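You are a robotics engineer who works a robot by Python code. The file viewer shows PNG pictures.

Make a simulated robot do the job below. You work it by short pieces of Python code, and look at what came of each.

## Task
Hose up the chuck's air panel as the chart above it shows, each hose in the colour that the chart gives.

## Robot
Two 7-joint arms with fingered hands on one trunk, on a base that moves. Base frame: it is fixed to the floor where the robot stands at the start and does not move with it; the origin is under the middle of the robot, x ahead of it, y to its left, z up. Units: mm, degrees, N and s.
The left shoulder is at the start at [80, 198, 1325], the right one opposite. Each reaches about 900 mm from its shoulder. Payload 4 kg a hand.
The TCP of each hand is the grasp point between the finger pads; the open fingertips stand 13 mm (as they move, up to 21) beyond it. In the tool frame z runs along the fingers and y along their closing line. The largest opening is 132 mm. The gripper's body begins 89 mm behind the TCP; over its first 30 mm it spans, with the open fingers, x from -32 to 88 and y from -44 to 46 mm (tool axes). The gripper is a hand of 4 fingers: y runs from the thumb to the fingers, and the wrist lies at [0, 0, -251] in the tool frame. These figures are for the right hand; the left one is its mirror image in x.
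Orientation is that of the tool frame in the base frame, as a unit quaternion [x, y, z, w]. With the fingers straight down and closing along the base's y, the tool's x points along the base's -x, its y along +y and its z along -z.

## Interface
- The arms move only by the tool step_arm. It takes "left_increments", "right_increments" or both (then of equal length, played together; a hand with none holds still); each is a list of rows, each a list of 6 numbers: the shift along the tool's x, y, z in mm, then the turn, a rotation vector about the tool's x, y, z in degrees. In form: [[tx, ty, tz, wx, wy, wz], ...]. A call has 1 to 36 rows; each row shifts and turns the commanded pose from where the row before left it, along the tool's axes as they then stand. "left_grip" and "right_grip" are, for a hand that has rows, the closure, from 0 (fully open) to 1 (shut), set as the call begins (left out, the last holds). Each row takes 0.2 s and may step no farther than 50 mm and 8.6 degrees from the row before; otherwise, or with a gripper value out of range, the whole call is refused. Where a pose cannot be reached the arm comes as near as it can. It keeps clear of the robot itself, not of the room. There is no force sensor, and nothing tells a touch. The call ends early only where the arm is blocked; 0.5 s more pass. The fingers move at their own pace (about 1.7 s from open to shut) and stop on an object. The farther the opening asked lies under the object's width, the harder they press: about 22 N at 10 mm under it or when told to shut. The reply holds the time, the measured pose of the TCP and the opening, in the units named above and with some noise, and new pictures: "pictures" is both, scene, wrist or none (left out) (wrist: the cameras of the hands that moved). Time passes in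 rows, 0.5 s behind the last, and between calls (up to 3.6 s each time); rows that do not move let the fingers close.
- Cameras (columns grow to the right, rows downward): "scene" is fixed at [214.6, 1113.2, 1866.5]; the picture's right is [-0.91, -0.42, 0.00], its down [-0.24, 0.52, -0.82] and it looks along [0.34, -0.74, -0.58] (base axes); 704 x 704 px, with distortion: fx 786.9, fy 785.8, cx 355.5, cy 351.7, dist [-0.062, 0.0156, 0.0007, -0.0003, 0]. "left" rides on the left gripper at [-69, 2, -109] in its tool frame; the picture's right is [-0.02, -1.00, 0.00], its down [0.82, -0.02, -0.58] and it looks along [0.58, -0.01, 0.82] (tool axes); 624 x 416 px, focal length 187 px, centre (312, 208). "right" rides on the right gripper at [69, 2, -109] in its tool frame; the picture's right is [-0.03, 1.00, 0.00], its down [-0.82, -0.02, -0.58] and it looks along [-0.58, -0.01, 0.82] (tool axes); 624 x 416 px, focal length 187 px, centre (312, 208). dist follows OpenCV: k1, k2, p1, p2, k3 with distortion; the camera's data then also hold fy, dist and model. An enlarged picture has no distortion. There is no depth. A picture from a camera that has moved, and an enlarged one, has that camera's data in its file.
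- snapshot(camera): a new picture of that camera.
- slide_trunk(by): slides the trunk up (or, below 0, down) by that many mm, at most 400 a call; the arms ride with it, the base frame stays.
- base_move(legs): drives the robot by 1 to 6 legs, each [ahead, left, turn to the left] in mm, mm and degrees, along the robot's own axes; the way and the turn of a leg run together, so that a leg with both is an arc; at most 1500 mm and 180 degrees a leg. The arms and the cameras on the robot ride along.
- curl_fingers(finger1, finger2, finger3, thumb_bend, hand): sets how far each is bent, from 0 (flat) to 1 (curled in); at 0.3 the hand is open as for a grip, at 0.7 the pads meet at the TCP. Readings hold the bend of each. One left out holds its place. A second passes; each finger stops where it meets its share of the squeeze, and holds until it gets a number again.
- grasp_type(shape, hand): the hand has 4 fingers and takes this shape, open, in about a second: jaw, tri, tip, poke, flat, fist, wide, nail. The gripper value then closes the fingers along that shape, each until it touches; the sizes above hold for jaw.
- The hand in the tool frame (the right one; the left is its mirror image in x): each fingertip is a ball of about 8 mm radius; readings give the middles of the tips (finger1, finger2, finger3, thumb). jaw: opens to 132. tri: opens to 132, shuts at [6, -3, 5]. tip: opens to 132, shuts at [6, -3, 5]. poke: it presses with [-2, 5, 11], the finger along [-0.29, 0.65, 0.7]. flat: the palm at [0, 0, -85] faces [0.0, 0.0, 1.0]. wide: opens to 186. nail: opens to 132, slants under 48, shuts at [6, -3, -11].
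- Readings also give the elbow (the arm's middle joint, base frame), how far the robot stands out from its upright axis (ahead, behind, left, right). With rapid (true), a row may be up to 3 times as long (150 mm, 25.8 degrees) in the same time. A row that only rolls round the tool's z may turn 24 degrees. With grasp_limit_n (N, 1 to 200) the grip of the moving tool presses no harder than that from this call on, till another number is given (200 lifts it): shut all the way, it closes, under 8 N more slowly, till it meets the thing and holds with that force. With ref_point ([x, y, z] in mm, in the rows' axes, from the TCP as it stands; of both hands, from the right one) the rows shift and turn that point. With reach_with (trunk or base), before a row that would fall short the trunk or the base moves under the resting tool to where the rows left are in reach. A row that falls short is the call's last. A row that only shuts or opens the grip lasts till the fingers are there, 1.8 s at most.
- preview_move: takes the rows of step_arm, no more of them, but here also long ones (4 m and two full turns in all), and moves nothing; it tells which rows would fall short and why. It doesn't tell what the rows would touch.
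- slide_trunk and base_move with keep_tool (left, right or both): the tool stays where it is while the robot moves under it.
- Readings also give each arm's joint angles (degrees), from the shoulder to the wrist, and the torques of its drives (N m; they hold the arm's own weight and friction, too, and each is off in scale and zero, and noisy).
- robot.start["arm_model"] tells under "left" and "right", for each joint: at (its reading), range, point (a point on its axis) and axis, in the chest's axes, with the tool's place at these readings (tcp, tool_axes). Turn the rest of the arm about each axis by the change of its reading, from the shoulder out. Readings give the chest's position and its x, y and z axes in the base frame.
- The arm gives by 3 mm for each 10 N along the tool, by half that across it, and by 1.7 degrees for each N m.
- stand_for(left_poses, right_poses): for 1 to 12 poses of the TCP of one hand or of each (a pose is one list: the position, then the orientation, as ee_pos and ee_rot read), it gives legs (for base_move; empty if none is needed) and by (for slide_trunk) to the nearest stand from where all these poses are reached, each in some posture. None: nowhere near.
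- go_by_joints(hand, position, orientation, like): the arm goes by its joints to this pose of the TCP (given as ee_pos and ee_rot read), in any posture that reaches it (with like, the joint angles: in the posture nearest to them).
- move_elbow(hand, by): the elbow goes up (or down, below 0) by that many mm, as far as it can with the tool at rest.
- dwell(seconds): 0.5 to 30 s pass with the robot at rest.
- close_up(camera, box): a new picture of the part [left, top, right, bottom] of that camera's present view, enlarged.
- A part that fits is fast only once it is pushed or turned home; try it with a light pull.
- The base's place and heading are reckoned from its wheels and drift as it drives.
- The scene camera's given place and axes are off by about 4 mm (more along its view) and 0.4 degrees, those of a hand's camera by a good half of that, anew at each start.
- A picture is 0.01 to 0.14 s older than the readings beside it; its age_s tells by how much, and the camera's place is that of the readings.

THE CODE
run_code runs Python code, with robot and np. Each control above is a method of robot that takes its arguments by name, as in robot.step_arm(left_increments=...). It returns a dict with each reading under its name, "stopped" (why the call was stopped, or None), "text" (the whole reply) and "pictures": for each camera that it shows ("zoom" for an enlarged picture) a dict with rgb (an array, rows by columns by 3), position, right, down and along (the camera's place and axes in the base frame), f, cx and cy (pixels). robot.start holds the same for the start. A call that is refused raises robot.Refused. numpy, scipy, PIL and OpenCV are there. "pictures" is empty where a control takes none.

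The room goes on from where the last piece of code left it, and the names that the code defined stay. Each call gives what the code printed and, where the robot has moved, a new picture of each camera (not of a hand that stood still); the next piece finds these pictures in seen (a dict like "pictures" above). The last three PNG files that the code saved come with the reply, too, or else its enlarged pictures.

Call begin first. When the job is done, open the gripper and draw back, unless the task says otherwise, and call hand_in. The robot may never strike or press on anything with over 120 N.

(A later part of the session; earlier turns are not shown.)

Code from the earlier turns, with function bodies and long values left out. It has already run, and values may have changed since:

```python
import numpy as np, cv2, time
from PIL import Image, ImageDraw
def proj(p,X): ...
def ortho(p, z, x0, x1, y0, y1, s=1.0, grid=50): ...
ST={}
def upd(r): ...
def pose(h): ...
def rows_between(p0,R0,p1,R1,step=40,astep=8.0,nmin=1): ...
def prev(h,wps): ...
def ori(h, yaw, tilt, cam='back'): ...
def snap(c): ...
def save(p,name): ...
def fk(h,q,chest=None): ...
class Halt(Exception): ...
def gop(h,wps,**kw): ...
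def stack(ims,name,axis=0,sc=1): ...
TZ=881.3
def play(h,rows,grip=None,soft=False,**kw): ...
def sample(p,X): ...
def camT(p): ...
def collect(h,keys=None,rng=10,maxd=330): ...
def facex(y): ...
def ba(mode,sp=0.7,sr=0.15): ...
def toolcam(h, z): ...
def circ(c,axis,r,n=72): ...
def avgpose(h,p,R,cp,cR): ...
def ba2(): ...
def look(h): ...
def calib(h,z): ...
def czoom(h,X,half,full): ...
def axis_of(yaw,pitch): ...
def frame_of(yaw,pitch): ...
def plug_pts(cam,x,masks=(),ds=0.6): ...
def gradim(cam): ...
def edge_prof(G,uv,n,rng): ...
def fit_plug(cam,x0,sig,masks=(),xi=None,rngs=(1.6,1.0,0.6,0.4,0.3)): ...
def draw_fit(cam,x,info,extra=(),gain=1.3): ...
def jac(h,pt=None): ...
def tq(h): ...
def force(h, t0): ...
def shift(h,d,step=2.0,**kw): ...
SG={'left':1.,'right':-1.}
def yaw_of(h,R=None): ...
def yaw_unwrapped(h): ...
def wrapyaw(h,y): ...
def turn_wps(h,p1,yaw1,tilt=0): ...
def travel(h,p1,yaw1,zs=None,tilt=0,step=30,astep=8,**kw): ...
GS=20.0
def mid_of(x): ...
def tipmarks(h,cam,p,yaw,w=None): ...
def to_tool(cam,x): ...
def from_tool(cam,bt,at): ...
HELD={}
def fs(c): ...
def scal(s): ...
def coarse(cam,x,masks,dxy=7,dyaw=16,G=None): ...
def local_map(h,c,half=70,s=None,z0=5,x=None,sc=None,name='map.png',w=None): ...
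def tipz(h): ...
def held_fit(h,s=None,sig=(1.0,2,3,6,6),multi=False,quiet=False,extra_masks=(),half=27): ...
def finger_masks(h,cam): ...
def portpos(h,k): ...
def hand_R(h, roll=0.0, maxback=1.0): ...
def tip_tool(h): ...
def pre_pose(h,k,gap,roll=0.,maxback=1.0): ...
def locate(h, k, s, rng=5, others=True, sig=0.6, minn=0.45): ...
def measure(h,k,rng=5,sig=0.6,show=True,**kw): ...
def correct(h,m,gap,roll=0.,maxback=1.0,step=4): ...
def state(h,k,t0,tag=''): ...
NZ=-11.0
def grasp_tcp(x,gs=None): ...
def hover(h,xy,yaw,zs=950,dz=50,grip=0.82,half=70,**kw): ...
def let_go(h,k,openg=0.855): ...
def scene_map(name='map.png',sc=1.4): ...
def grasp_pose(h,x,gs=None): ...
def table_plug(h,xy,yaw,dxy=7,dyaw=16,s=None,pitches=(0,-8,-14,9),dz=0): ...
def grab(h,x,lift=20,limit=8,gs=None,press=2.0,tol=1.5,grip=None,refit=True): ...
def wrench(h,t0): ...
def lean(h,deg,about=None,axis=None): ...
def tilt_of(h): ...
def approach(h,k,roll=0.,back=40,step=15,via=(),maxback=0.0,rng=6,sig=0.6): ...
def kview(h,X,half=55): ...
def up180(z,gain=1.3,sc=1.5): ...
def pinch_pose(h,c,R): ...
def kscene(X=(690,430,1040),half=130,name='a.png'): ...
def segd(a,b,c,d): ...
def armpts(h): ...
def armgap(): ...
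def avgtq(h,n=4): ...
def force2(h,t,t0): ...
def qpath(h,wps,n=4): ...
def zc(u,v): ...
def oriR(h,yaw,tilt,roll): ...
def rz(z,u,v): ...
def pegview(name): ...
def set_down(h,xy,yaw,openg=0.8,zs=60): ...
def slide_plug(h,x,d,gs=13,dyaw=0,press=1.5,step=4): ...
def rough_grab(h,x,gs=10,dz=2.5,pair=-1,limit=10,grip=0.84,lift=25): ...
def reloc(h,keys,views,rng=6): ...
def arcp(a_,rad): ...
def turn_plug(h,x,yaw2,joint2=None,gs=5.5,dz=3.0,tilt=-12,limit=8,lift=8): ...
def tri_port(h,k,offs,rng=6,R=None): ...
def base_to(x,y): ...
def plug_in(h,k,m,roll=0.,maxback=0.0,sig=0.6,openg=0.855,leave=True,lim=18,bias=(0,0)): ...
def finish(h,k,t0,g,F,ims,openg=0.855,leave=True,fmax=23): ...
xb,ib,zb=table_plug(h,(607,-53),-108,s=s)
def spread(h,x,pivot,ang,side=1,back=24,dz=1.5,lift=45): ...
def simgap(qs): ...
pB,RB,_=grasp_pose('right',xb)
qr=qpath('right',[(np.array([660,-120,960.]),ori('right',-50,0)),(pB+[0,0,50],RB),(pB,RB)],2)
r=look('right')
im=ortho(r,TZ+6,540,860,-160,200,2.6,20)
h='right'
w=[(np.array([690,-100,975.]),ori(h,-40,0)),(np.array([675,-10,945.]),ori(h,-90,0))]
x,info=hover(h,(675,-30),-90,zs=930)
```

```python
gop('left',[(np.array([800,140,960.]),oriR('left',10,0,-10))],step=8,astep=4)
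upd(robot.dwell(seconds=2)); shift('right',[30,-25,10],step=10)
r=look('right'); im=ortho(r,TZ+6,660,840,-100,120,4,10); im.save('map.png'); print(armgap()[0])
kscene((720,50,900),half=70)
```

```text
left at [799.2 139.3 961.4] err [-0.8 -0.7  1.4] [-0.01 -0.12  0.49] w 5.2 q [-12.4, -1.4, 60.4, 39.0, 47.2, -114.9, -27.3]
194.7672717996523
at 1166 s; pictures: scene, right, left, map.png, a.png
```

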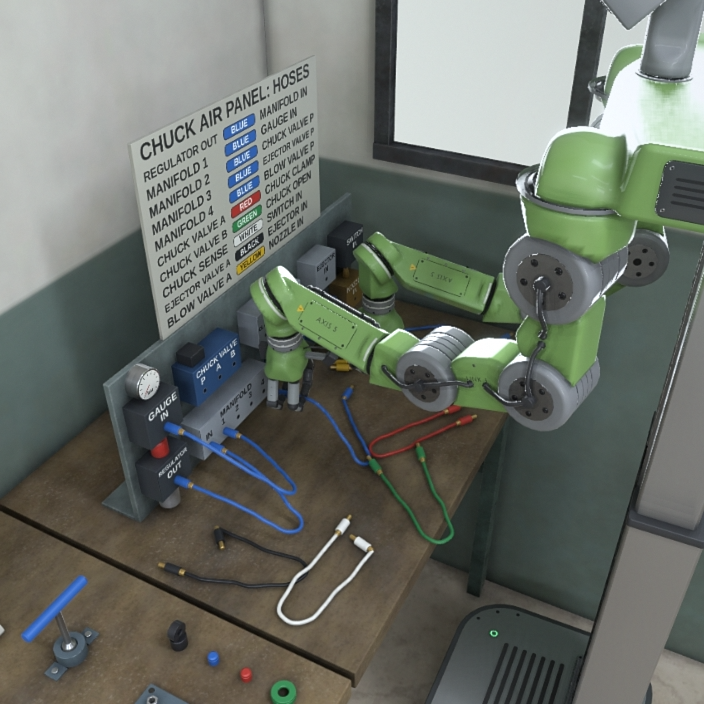

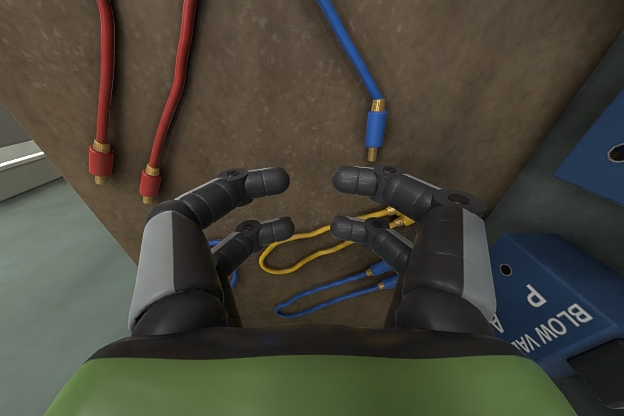

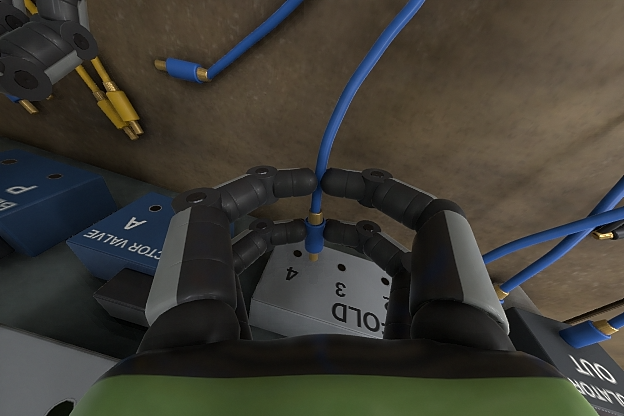

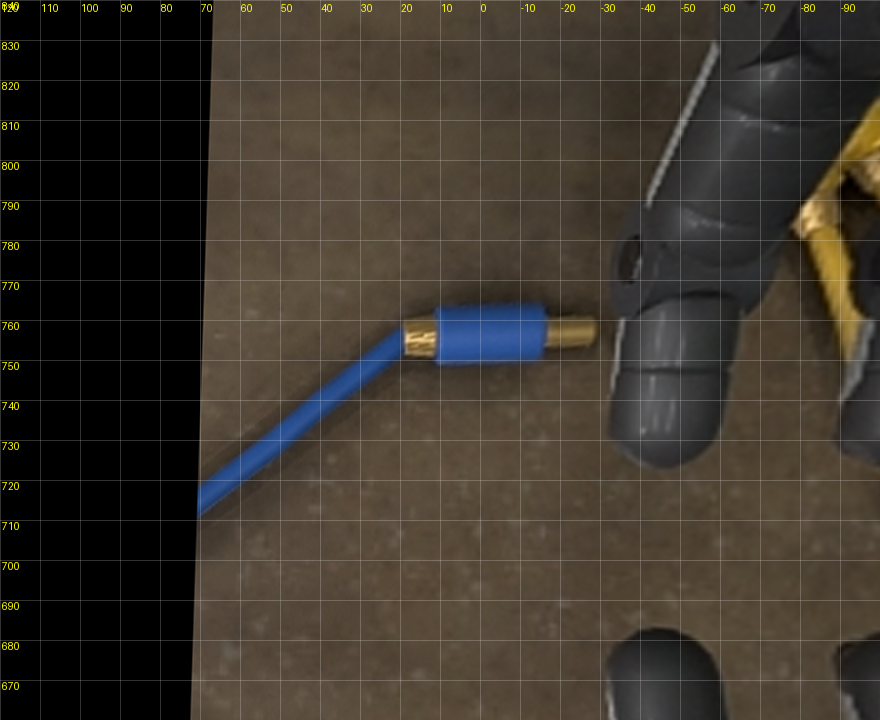

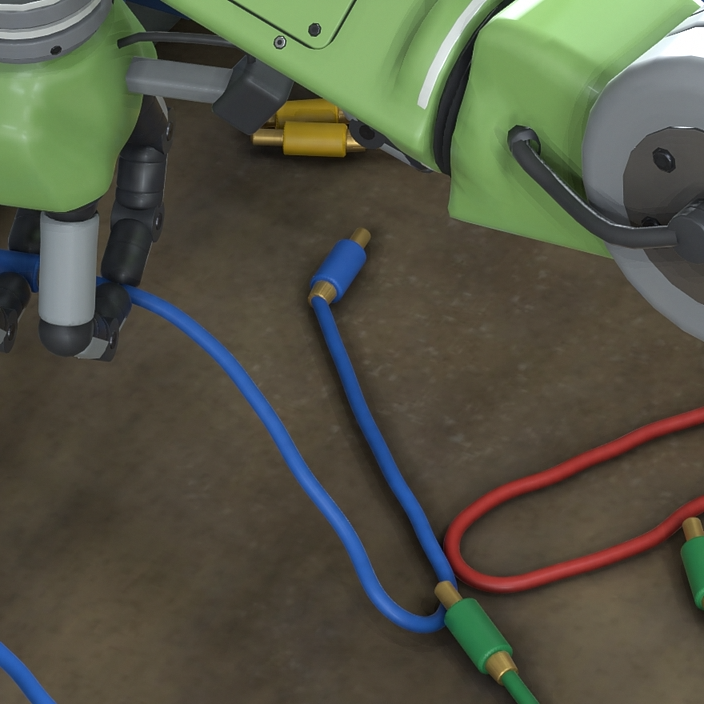

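```python
src='''
def hose_dir(h,x,s):
    J=x[:3]-34.5*axis_of(x[3],x[4]); z=czoom(h,J,40,s); lab=cv2.cvtColor(np.ascontiguousarray(z['rgb']),cv2.COLOR_RGB2LAB).astype(np.float32)*np.array([0.45,1,1],np.float32)
    def samp(X):
        uv=proj(z,X).astype(np.float32).reshape(-1,1,2); return cv2.remap(lab,uv[...,0],uv[...,1],cv2.INTER_LINEAR,borderMode=cv2.BORDER_REPLICATE)[:,0]
    ref=np.median(samp(np.array([x[:3]-t*axis_of(x[3],x[4]) for t in np.arange(3,24,1.)])),0); ms=finger_masks(h,z); out=[]
    for a in range(-150,151,3):
        d=-axis_of(x[3]+a,0); X=np.array([J+r*d-[0,0,0.08*r] for r in np.arange(6,32,1.5)])
        v=X-z['position']; v/=np.linalg.norm(v,axis=1)[:,None]; ok=np.ones(len(X),bool)
        for m,r in ms: ok&=np.linalg.norm(np.cross(m-z['position'],v),axis=1)>r+1.5
        e=np.linalg.norm(samp(X)-ref,axis=1); out.append((np.minimum(e,40)[ok].mean() if ok.sum()>3 else 40,a))
    out=np.array(out); sm=np.convolve(np.r_[out[0,0],out[:,0],out[-1,0]],[.3,.4,.3],'valid'); j=sm.argmin()
    return out[j,1],sm[j],np.median(sm)
def refind(h,x,dxy=7,dyaw=8):
    s=look(h); x2,info,z=table_plug(h,mid_of(x)[:2],x[3],dxy=dxy,dyaw=dyaw,s=s); return x2,info,z,s
def turn_grab(h,x,yaw2,joint2=None,gs=9,dz=1.5,tilt=-12,limit=8,lift=5,up=20):
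    off=np.array([SG[h]*18,0,NZ]); ims=[]
    def pp(x):
        R=ori(h,x[3],tilt); c=x[:3]-gs*axis_of(x[3],0); c[2]=TZ+7+dz; return c,c-R@off,R
    c,p,R=pp(x); gop(h,[(p+[0,0,22],R)],step=10,astep=4,verbose=False,grip=0.82)
    x2,info,z,s=refind(h,x); print('refit',x2,info['good']); ims.append(draw_fit(z,x2,info))
    if info['good']<0.5: stack(ims,'fit.png',1); raise Halt('lost')
    x=x2; c,p,R=pp(x); J=x[:3]-34.5*axis_of(x[3],0); J[2]=TZ+7; J2=J if joint2 is None else np.r_[joint2,J[2]]; t0=tq(h)
    play(h,rows_between(s['p'],s['R'],p+[0,0,14],R,6,3)+rows_between(p+[0,0,14],R,p,R,4)); F=force(h,t0); print('down',pose(h)[0]-p,F.round(1))
    if F[2]<-5: shift(h,[0,0,20],step=5); raise Halt('landed on something')
    play(h,[[0]*6]*6,grip=1.0,grasp_limit_n=limit); print(np.array(ST[h+'_fingertips'])[:,1])
    w=[(p+[0,0,lift],R)]; n=max(1,int(np.ceil(abs(yaw2-x[3])/20)))
    for t in np.linspace(0,1,n+1)[1:]:
        yw=x[3]+(yaw2-x[3])*t; R2=ori(h,yw,tilt); c2=J+(J2-J)*t+(34.5-gs)*axis_of(yw,0)+[0,0,dz]; w.append((c2-R2@off+[0,0,lift],R2))
    gop(h,w+[(c2-R2@off+[0,0,0.5],R2)],step=6,astep=6,verbose=False)
    play(h,[[0]*6]*4,grip=0.845)
    xn=np.r_[J2+34.5*axis_of(yaw2,0),yaw2,0.]; x2,info,z,s=refind(h,xn,6,12); print('turned',x2,info['good']); ims.append(draw_fit(z,x2,info))
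    if info['good']>0.45: xn=x2
    xn=xn.copy(); xn[4]=0; xn[2]=TZ+7
    regrab(h,xn,ims,limit,up)
def regrab(h,xn,ims,limit=8,up=20):
    p,R1,ont=grasp_pose(h,xn); s=look(h); t0=tq(h)
    play(h,rows_between(s['p'],s['R'],p+[0,0,3],R1,4,3)+[[0]*6]+rows_between(p+[0,0,3],R1,p+[0,0,-2],R1,2.5)); s=look(h); F=force(h,t0)
    for i in range(2):
        if F[2]>-2.0 and s['p'][2]>p[2]-0.3: shift(h,[0,0,-1.2]); s=look(h); F=force(h,t0)
    print('down',s['p']-p,'F',F.round(1)); HELD[h]=to_tool(s,xn)
    if s['p'][2]-p[2]>1.5: stack(ims,'fit.png',1); raise Halt('tips not down')
    play(h,[[0]*6]*6,grip=1.0,grasp_limit_n=limit); xx,info,z=held_fit(h)
    shift(h,[0,0,up+2],step=6); xx,info,z=held_fit(h); ims.append(draw_fit(z,xx,info)); stack(ims,'fit.png',1)
    if info['good']<0.5: raise Halt('held fit poor')
'''
open('lib18.py','w').write(src); exec(src)
r=look('right'); x,info,z=table_plug('right',(757,-2),-89,dxy=14,s=r); print(x,info['good'])
pt=mid_of(x)-25*axis_of(x[3],0); pt[2]=930
print(prev('right',[(pt,ori('right',x[3],0))])[:200])
x,info=hover('right',mid_of(x)[:2],x[3],zs=930); print(armgap())
print(hose_dir('right',x,look('right')))
```

```text
[757.27 -14.64 887.64 -87.97   0.34] 0.73
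every row is in reach
right fingertips at the last pose, as now bent (base frame): [[775.0, 45.0, 942.0], [776.0, 9.0, 942.0], [736.0, 8.0, 941.0], [735.0, 44.0, 941.0]]
plug [757.36 -12.4  887.76 -87.99  -5.15] good 0.7
(np.float64(120.02410480887298), array([797.21, 137.3 , 962.1 ]), array([753.72,  25.43, 961.4 ]), 5, 5)
(np.float64(39.0), np.float64(6.544582414627076), np.float64(40.0))
at 1167 s; pictures: scene, right, map.png
```

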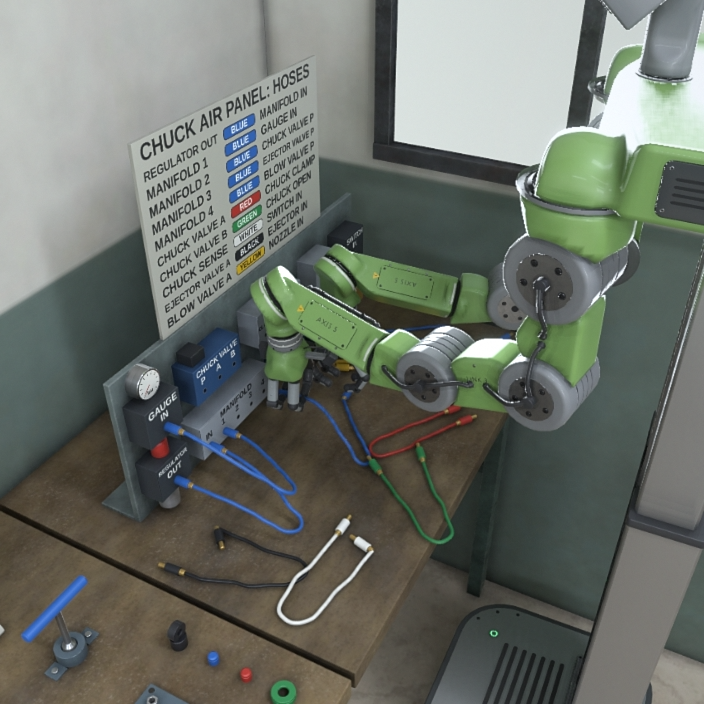

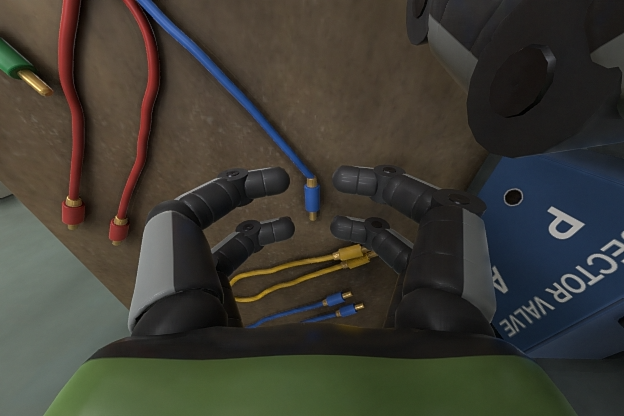

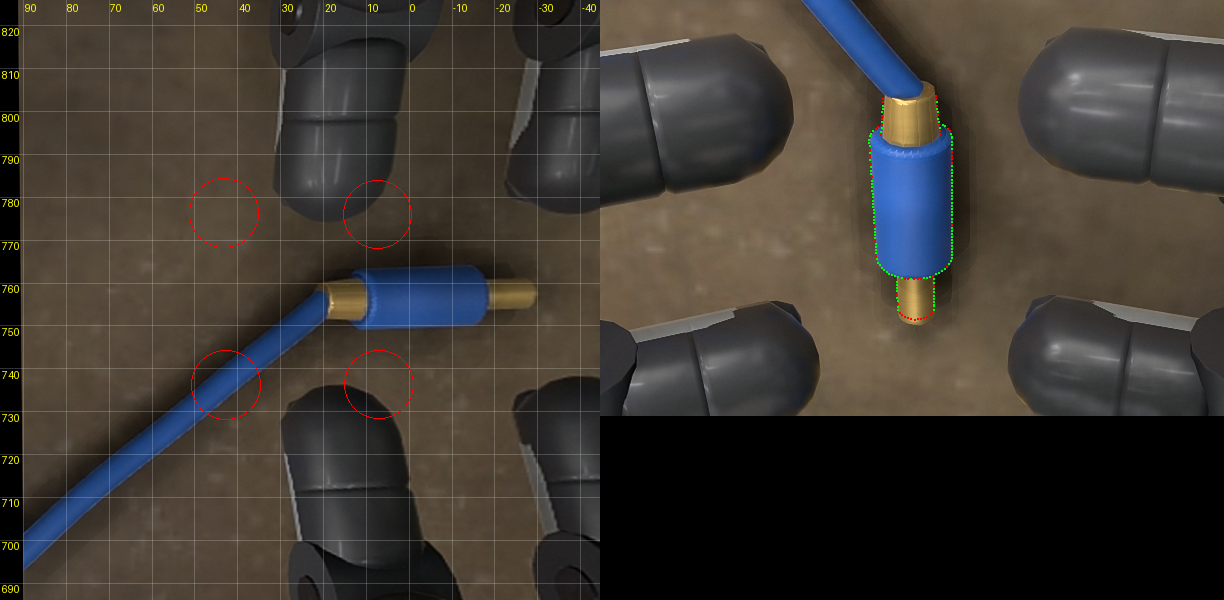

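```python
import inspect
import re
srcs={}
files=['lib.py']+['lib%d.py'%i for i in range(2,19)]
for fn in files:
    t=open('/workdir/runs/start0/'+fn).read()
    for m in re.finditer(r'^def (\w+)\(.*?(?=^\S|\Z)',t,flags=re.S|re.M):
        pass
    parts=re.split(r'(?m)^(?=\S)',t)
    for p in parts:
        m=re.match(r'def (\w+)\(',p)
        if m: srcs[m.group(1)]=(fn,p)
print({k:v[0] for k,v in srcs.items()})
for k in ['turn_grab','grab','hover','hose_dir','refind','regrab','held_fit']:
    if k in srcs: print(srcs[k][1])
```

```text
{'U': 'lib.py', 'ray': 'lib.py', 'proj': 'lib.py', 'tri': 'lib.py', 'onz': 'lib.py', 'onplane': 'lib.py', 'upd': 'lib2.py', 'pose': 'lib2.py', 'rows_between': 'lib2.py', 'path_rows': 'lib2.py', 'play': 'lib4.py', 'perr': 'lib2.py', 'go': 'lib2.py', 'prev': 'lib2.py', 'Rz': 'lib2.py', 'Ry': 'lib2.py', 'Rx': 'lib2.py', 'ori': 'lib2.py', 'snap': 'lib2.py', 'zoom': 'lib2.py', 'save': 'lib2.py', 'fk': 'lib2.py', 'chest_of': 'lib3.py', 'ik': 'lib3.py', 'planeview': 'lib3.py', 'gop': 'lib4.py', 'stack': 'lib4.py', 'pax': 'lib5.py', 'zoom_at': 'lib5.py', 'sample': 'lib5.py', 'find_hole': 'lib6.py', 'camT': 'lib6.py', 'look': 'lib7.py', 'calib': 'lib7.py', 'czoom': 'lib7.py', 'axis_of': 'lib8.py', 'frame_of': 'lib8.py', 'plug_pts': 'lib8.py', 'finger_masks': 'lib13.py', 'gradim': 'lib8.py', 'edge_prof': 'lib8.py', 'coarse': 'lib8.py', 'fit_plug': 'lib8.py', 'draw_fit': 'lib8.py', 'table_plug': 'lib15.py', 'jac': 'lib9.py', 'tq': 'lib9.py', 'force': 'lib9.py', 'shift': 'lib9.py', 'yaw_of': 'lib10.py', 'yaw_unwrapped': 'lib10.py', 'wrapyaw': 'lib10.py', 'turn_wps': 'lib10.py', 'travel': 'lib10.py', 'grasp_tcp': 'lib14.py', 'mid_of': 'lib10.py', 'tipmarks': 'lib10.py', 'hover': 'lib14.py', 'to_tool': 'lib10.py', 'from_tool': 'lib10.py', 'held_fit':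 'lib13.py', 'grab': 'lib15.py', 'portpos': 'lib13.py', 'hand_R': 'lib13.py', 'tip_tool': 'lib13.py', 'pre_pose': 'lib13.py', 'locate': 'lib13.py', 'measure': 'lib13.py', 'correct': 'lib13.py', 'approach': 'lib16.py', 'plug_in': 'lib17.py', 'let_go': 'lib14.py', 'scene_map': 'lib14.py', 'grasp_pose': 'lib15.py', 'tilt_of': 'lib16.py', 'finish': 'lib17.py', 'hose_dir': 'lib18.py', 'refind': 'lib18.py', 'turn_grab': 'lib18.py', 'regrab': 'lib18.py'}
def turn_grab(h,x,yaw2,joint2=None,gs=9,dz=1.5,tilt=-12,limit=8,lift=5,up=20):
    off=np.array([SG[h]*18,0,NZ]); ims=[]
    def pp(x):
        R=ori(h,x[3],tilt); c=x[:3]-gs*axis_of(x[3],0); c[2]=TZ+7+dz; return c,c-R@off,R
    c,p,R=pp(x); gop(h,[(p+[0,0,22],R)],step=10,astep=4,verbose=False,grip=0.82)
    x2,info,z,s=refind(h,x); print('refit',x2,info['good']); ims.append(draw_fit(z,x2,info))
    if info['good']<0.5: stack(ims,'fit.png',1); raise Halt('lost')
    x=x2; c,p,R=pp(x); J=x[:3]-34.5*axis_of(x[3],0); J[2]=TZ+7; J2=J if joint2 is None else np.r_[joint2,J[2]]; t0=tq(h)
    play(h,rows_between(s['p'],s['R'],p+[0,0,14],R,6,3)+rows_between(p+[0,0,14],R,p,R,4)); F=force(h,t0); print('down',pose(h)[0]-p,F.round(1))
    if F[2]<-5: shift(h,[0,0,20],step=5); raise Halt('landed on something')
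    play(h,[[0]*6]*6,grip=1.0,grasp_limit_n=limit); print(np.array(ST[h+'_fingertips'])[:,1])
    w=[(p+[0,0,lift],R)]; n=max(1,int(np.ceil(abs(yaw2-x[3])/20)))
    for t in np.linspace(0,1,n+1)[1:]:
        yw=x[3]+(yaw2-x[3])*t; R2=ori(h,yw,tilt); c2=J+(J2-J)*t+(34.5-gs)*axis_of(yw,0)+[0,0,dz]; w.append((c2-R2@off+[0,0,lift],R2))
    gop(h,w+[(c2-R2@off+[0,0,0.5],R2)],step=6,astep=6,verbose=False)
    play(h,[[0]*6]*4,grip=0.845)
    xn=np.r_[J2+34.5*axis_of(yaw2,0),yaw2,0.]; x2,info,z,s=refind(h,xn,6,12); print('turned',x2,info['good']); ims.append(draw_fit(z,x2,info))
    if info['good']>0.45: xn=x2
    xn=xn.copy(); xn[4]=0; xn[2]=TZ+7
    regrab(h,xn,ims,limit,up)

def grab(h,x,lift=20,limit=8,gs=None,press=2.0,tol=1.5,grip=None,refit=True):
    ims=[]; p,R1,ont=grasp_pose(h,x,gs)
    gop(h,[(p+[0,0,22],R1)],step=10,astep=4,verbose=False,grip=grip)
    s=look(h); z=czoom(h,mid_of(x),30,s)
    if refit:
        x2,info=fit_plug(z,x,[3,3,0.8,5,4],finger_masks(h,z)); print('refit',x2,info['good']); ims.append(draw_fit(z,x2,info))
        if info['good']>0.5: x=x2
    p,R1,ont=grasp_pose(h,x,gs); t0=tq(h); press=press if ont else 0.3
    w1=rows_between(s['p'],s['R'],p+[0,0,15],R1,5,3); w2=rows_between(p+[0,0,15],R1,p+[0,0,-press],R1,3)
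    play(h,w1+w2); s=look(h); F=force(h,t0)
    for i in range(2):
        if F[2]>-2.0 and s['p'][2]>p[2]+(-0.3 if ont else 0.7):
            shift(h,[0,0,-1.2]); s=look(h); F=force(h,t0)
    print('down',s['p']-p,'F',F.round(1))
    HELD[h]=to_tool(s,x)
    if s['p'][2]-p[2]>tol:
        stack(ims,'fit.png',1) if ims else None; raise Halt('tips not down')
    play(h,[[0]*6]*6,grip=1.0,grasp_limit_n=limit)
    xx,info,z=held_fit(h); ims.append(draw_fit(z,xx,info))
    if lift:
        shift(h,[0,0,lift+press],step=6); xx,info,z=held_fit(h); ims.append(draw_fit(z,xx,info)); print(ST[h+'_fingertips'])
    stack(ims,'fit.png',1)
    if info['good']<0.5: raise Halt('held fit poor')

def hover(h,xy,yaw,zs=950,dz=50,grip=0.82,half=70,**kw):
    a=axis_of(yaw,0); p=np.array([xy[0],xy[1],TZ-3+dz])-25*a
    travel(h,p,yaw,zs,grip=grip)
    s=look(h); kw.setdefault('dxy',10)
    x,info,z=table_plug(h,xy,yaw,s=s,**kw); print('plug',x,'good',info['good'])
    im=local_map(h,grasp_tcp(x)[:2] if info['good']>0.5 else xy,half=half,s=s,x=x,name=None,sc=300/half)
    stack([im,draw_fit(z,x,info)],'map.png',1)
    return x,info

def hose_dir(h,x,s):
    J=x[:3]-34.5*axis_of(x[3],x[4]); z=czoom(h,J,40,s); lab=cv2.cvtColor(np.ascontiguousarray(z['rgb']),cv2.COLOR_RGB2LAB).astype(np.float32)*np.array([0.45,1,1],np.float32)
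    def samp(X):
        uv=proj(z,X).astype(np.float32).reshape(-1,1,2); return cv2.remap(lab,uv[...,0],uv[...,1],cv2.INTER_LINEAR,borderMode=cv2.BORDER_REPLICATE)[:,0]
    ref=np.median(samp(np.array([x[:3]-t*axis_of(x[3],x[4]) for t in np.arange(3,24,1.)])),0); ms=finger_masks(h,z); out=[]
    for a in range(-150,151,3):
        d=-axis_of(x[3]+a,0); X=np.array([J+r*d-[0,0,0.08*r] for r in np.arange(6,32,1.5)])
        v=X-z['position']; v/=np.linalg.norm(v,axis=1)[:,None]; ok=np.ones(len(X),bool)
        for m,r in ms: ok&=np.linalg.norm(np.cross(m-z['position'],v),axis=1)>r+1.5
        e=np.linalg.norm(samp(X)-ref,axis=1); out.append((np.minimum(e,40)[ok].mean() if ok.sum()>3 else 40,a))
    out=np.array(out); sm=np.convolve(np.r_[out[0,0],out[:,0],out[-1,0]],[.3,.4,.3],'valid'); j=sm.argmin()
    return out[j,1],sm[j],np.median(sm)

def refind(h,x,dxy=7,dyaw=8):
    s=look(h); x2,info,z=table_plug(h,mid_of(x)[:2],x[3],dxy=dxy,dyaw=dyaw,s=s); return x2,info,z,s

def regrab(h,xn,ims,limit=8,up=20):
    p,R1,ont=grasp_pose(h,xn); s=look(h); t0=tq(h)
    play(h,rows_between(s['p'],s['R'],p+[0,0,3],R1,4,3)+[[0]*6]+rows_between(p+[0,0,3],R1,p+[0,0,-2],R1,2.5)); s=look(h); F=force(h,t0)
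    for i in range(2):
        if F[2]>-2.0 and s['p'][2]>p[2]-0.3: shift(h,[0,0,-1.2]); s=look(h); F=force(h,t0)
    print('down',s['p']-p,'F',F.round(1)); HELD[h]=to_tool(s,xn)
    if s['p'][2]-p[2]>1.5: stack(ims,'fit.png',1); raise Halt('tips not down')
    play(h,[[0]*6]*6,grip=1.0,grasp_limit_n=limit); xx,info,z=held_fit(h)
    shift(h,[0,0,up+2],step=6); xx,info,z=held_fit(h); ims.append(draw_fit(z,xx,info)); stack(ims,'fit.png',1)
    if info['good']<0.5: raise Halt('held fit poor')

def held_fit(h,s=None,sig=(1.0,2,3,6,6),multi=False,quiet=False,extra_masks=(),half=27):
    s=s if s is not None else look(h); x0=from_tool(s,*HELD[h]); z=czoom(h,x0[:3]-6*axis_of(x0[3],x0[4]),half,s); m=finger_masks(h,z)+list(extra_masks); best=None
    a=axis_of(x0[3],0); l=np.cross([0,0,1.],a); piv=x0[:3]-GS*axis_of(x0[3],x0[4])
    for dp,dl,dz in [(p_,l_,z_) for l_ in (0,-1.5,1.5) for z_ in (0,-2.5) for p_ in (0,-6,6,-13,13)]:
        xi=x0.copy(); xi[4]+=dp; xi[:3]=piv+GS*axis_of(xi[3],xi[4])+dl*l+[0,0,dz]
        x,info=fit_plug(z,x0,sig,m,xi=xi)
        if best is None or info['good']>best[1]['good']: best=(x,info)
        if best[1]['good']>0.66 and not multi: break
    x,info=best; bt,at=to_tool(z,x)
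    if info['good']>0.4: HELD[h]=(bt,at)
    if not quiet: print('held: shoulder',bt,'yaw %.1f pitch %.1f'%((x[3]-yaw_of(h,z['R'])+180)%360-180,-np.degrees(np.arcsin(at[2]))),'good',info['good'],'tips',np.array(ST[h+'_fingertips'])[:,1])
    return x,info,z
at 1167 s; pictures: none, as the robot has not moved
```

```python
for k in ['grasp_pose','hand_R','travel','table_plug','scene_map','shift','play','look']:
    if k in srcs: print(srcs[k][1])
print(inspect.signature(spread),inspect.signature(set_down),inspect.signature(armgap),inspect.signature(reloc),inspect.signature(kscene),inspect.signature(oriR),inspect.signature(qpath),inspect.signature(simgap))
sc=snap('scene'); l=snap('left'); r=snap('right')
print(pose('left')[0],pose('right')[0],x,HELD)
stack([Image.fromarray(l['rgb']),Image.fromarray(r['rgb'])],'a.png',1)
kscene(np.array([700,60,900.]),330,'b.png')
```

```text
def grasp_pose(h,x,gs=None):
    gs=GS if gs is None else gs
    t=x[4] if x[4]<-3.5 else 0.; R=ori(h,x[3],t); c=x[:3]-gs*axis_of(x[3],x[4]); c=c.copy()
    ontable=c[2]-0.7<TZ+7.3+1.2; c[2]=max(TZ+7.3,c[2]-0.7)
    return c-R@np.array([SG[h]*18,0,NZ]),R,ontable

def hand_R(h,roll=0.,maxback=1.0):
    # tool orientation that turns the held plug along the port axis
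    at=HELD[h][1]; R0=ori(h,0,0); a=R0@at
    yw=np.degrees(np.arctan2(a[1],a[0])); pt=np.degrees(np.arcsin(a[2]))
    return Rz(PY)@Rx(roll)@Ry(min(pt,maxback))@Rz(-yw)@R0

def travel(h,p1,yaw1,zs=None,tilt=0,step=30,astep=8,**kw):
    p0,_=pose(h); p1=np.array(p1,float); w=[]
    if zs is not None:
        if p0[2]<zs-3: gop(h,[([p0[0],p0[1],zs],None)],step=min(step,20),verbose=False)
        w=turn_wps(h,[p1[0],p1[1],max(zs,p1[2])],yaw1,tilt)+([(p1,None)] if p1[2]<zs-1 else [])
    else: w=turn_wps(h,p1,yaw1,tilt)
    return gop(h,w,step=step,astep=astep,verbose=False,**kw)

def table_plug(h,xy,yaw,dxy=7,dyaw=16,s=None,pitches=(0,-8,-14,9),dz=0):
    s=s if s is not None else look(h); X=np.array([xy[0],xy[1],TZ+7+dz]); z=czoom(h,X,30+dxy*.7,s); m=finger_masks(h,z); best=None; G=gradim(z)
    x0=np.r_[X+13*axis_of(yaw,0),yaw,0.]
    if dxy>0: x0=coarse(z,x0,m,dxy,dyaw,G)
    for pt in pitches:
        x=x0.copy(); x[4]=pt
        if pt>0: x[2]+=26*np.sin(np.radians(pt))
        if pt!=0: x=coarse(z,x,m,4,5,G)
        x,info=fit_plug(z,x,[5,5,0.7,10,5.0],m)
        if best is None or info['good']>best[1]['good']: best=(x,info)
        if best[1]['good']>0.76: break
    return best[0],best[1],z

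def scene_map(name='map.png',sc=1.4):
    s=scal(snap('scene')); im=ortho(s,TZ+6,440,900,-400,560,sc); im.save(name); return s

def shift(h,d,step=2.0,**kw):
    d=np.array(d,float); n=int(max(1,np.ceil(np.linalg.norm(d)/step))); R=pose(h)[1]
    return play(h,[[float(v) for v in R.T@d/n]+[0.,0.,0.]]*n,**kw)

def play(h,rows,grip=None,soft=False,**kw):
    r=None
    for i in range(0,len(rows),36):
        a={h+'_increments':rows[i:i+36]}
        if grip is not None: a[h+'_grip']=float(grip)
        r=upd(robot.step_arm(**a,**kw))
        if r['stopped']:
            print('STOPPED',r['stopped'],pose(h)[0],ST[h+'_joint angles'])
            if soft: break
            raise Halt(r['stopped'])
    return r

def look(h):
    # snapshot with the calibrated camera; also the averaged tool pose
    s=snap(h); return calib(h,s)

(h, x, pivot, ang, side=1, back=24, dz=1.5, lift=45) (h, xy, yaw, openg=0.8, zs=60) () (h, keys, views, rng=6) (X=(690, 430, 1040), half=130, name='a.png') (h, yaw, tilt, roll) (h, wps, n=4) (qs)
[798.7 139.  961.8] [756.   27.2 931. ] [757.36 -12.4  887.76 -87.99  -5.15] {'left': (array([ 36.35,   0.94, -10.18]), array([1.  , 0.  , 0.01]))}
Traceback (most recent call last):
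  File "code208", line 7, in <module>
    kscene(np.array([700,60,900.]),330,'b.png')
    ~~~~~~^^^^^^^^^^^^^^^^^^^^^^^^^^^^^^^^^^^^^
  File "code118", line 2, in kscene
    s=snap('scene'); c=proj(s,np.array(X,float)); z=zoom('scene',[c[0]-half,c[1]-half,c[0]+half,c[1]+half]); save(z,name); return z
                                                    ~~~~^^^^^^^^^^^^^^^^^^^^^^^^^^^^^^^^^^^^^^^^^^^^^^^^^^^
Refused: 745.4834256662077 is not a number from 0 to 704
at 1167 s; pictures: a.png
```

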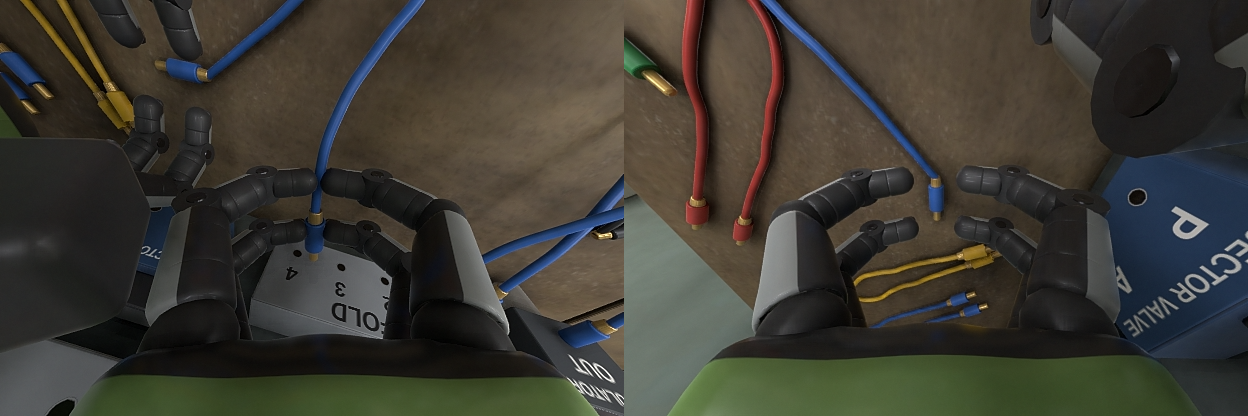

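```python
kscene(np.array([700,60,950.]),200,'b.png'); s=scene_map('map.png')
print(ST['left_joint angles'],ST['right_joint angles'],armgap())
```

```text
[-12.5, -1.6, 60.6, 39.1, 47.2, -115.1, -27.2] [-18.2, -0.5, 42.2, 59.9, 135.3, 126.9, 150.4] (np.float64(120.02410480887298), array([797.21, 137.3 , 962.1 ]), array([753.72,  25.43, 961.4 ]), 5, 5)
at 1167 s; pictures: b.png, map.png
```

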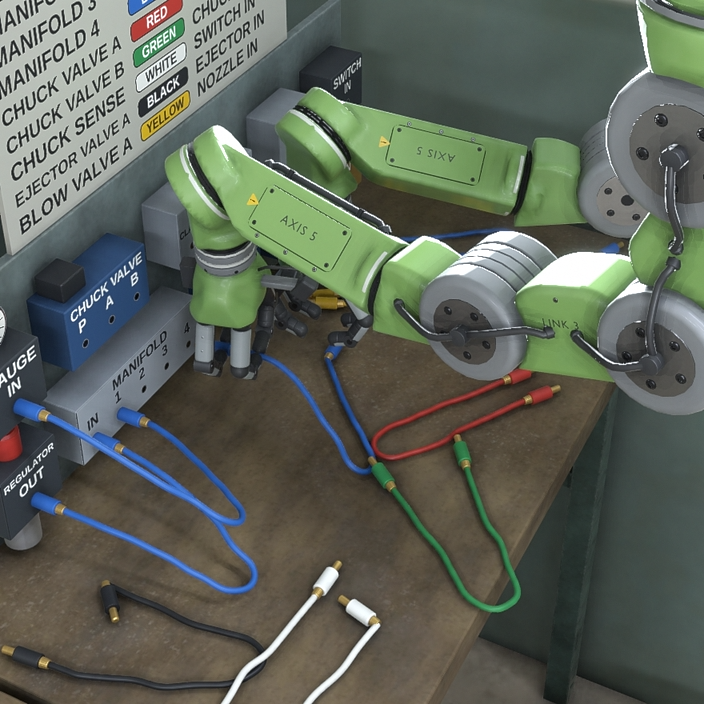

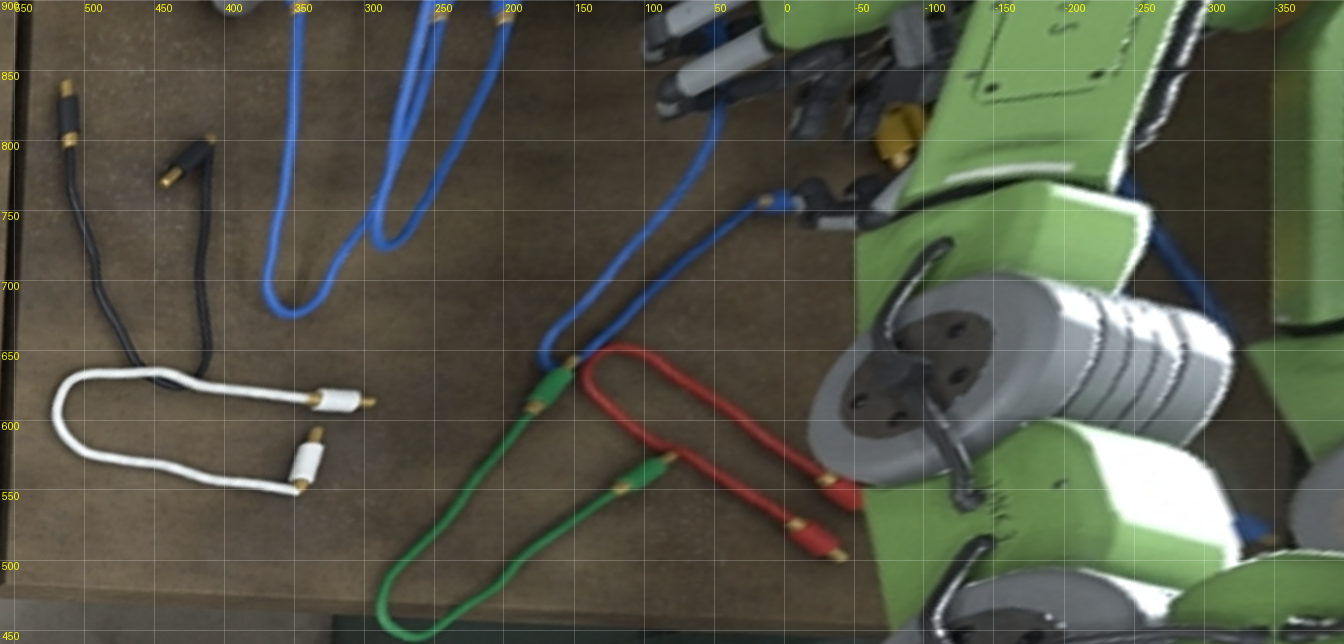

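```python
shift('left',[-5,25,5],step=6)
x[4]=0
x2,info,z,s=refind('right',x); print(x2,info['good'],hose_dir('right',x2,s)); save(draw_fit(z,x2,info),'fit.png')
```

```text
[761.19  -3.45 888.27 -89.44   0.45] 0.12 (np.float64(132.0), np.float64(1.5760495185852053), np.float64(14.076652908325194))
at 1169 s; pictures: scene, left, fit.png
```

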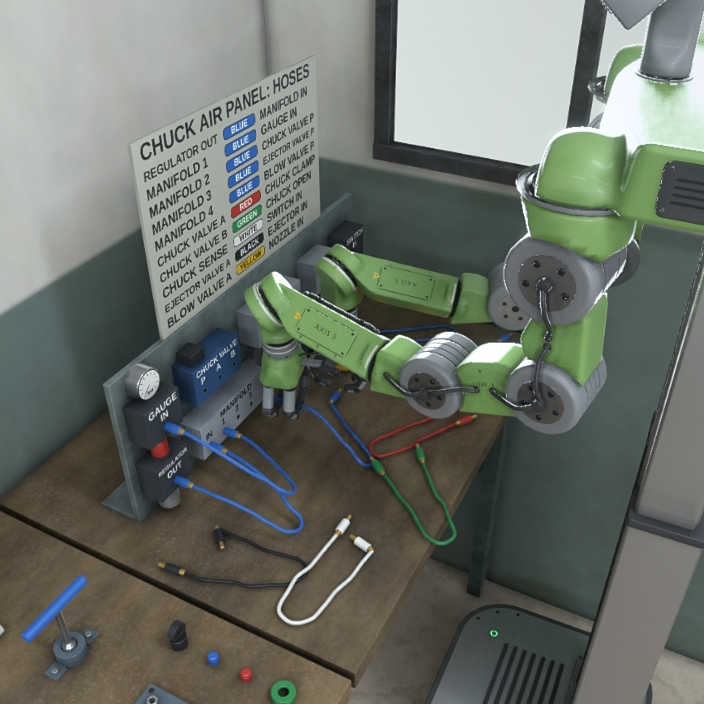

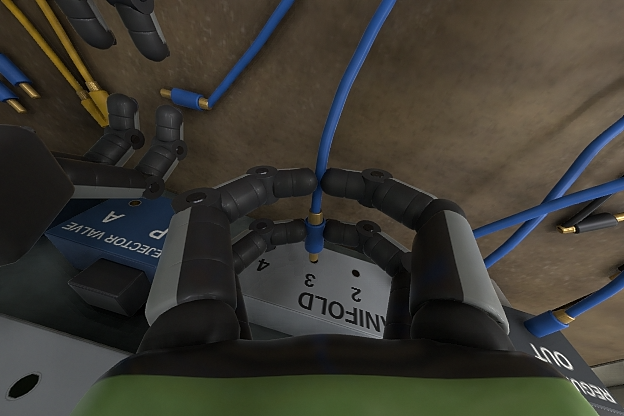

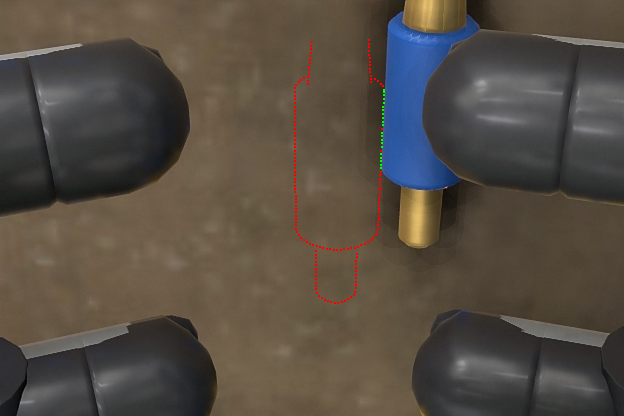

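```python
s=look('right'); z=czoom('right',mid_of(x),35,s)
shift('right',[14,8,0],step=6)
x,info=hover('right',(775,14),-88,zs=None)
s=look('right'); print(hose_dir('right',x,s),armgap()[0])
```

```text
plug [776.55   7.04 888.3  -89.6   -0.13] good 0.76
(np.float64(54.0), np.float64(5.622318172454834), np.float64(40.0)) 126.11398817386772
at 1170 s; pictures: scene, right, map.png
```

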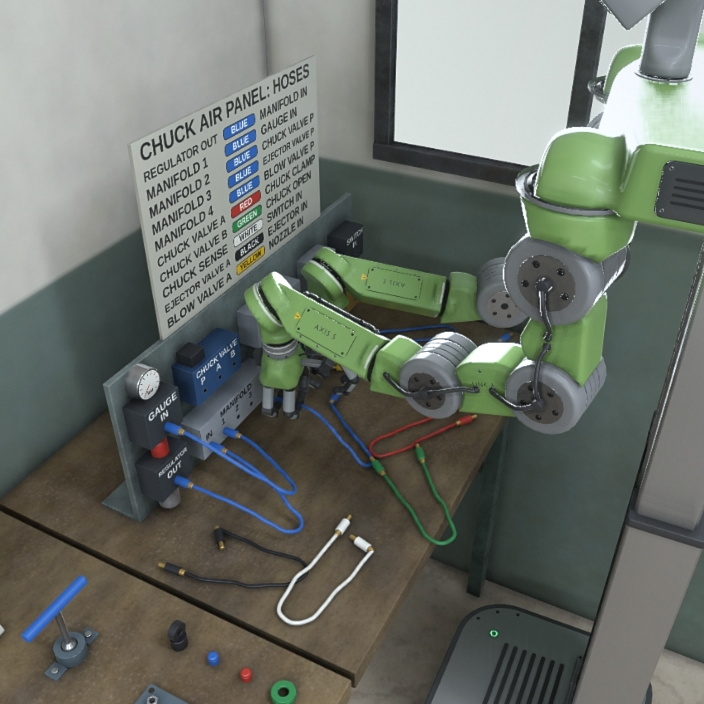

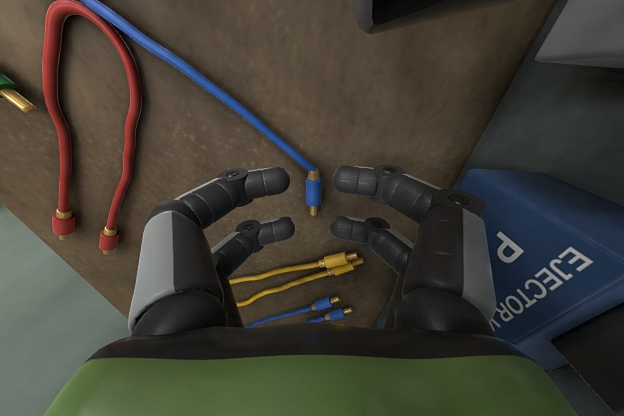

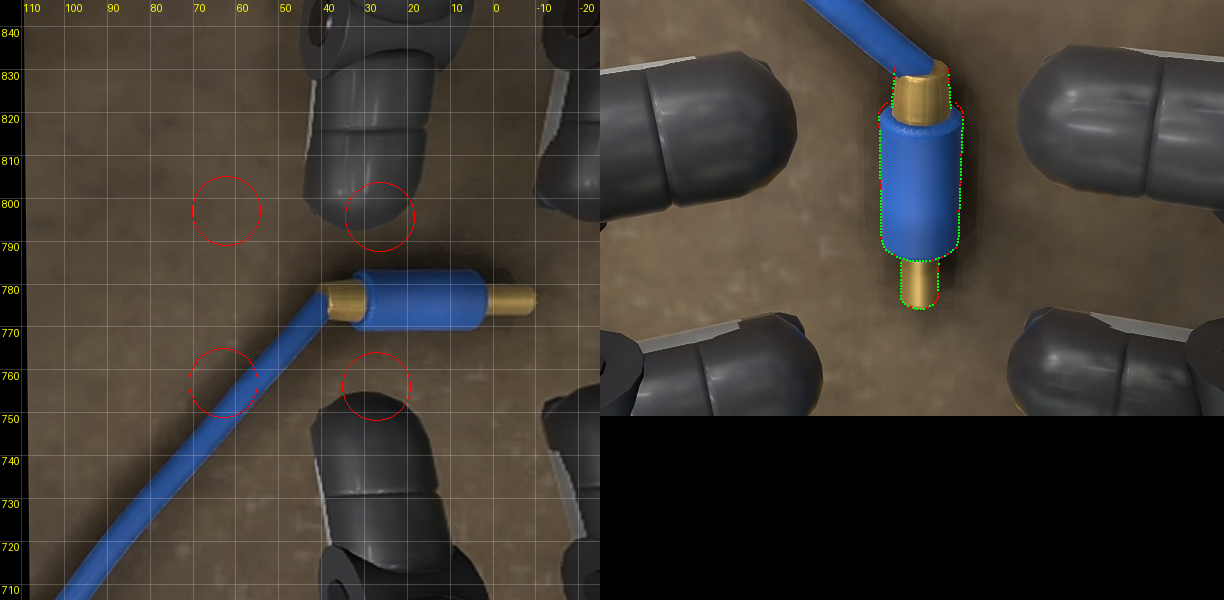

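```python
turn_grab('right',x,-50,joint2=(756,22))
print(armgap()[0])
```

```text
refit [774.78   6.64 888.3  -89.49  -0.46] 0.82
down [ 0.38  1.07 -0.98] [ 0.3 -0.3 -0.8]
[ 3.6  6.8 -6.6 -5.7]
turned [777.91   3.44 888.32 -57.49 -14.48] 0.04
down [ 0.8  -1.27 -0.21] F [ 0.5  1.  -5.6]
held: shoulder [-36.49   0.3  -10.9 ] yaw 0.1 pitch 0.1 good 0.0 tips [ 4.1  5.5 -6.1 -7. ]
held: shoulder [-36.5    0.29 -10.96] yaw 0.1 pitch 0.1 good 0.0 tips [ 5.1  5.5 -6.1 -7. ]
Traceback (most recent call last):
  File "code212", line 1, in <module>
    turn_grab('right',x,-50,joint2=(756,22))
    ~~~~~~~~~^^^^^^^^^^^^^^^^^^^^^^^^^^^^^^^
Halt: held fit poor
at 1185 s; pictures: scene, right, fit.png
```

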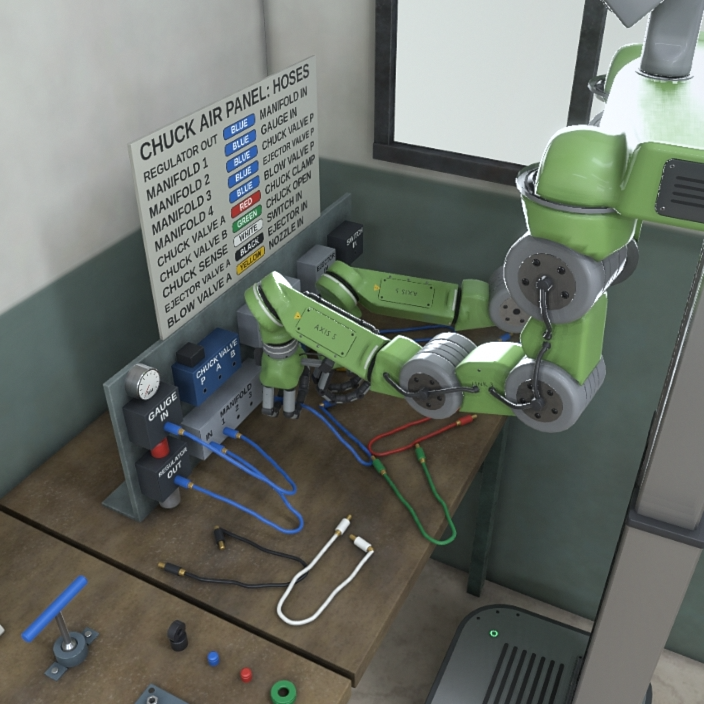

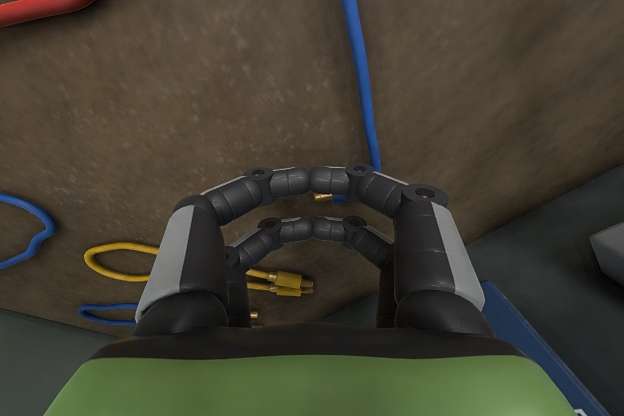

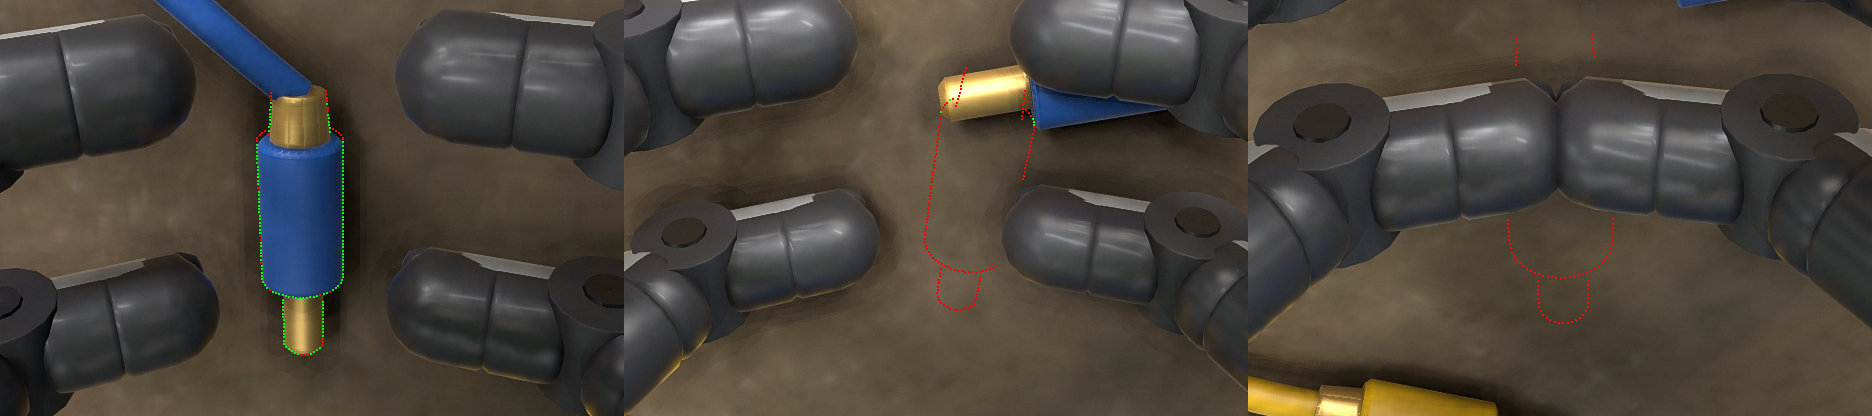

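```python
play('right',[[0]*6]*4,grip=0.78); shift('right',[-10,0,35],step=8)
s=look('right'); im=local_map('right',(775,25),half=70,s=s,x=None,name='map.png',sc=4.5)
print(NZ,GS,pose('right')[0])
```

```text
-11.0 20.0 [743.3  23.2 931.2]
at 1189 s; pictures: scene, right, map.png
```

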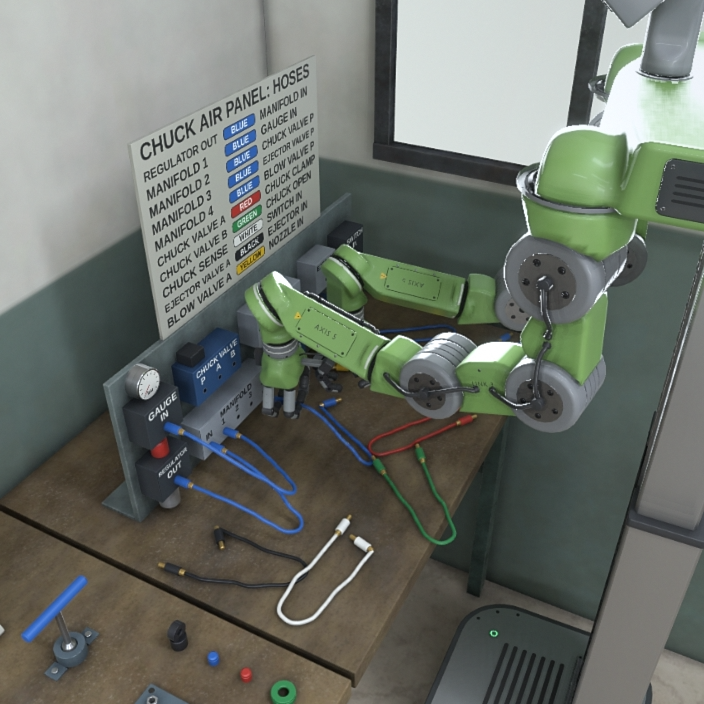

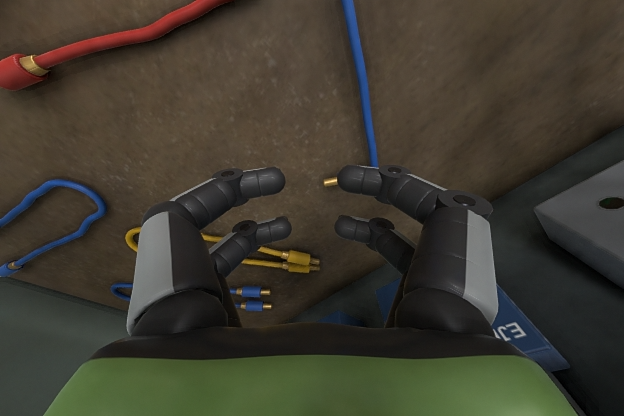

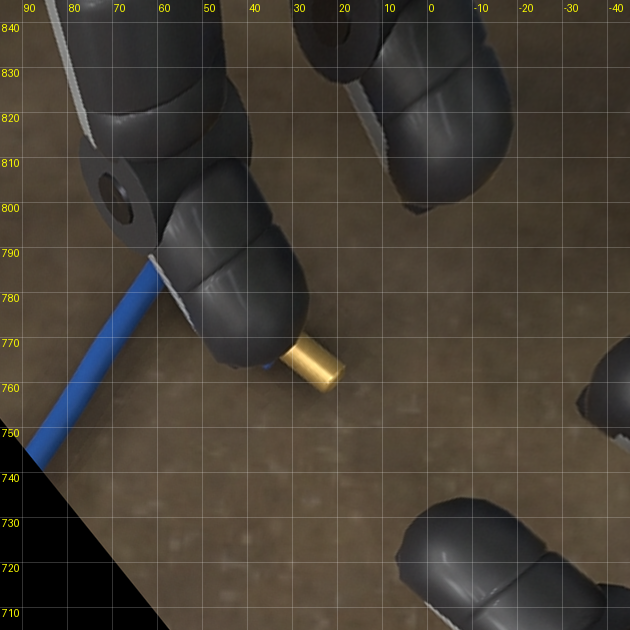

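```python
gop('right',[([720,-70,960],ori('right',-50,0))],step=15,verbose=False)
gop('left',[([780,165,1040],oriR('left',0,0,0)),([765,185,1105],oriR('left',0,0,0))],step=10,astep=4,verbose=False)
robot.dwell(seconds=0.5)
kscene(np.array([700,130,950.]),140,'b.png'); s=scene_map('map.png')
```

```text
at 1195 s; pictures: scene, right, left, b.png, map.png
```

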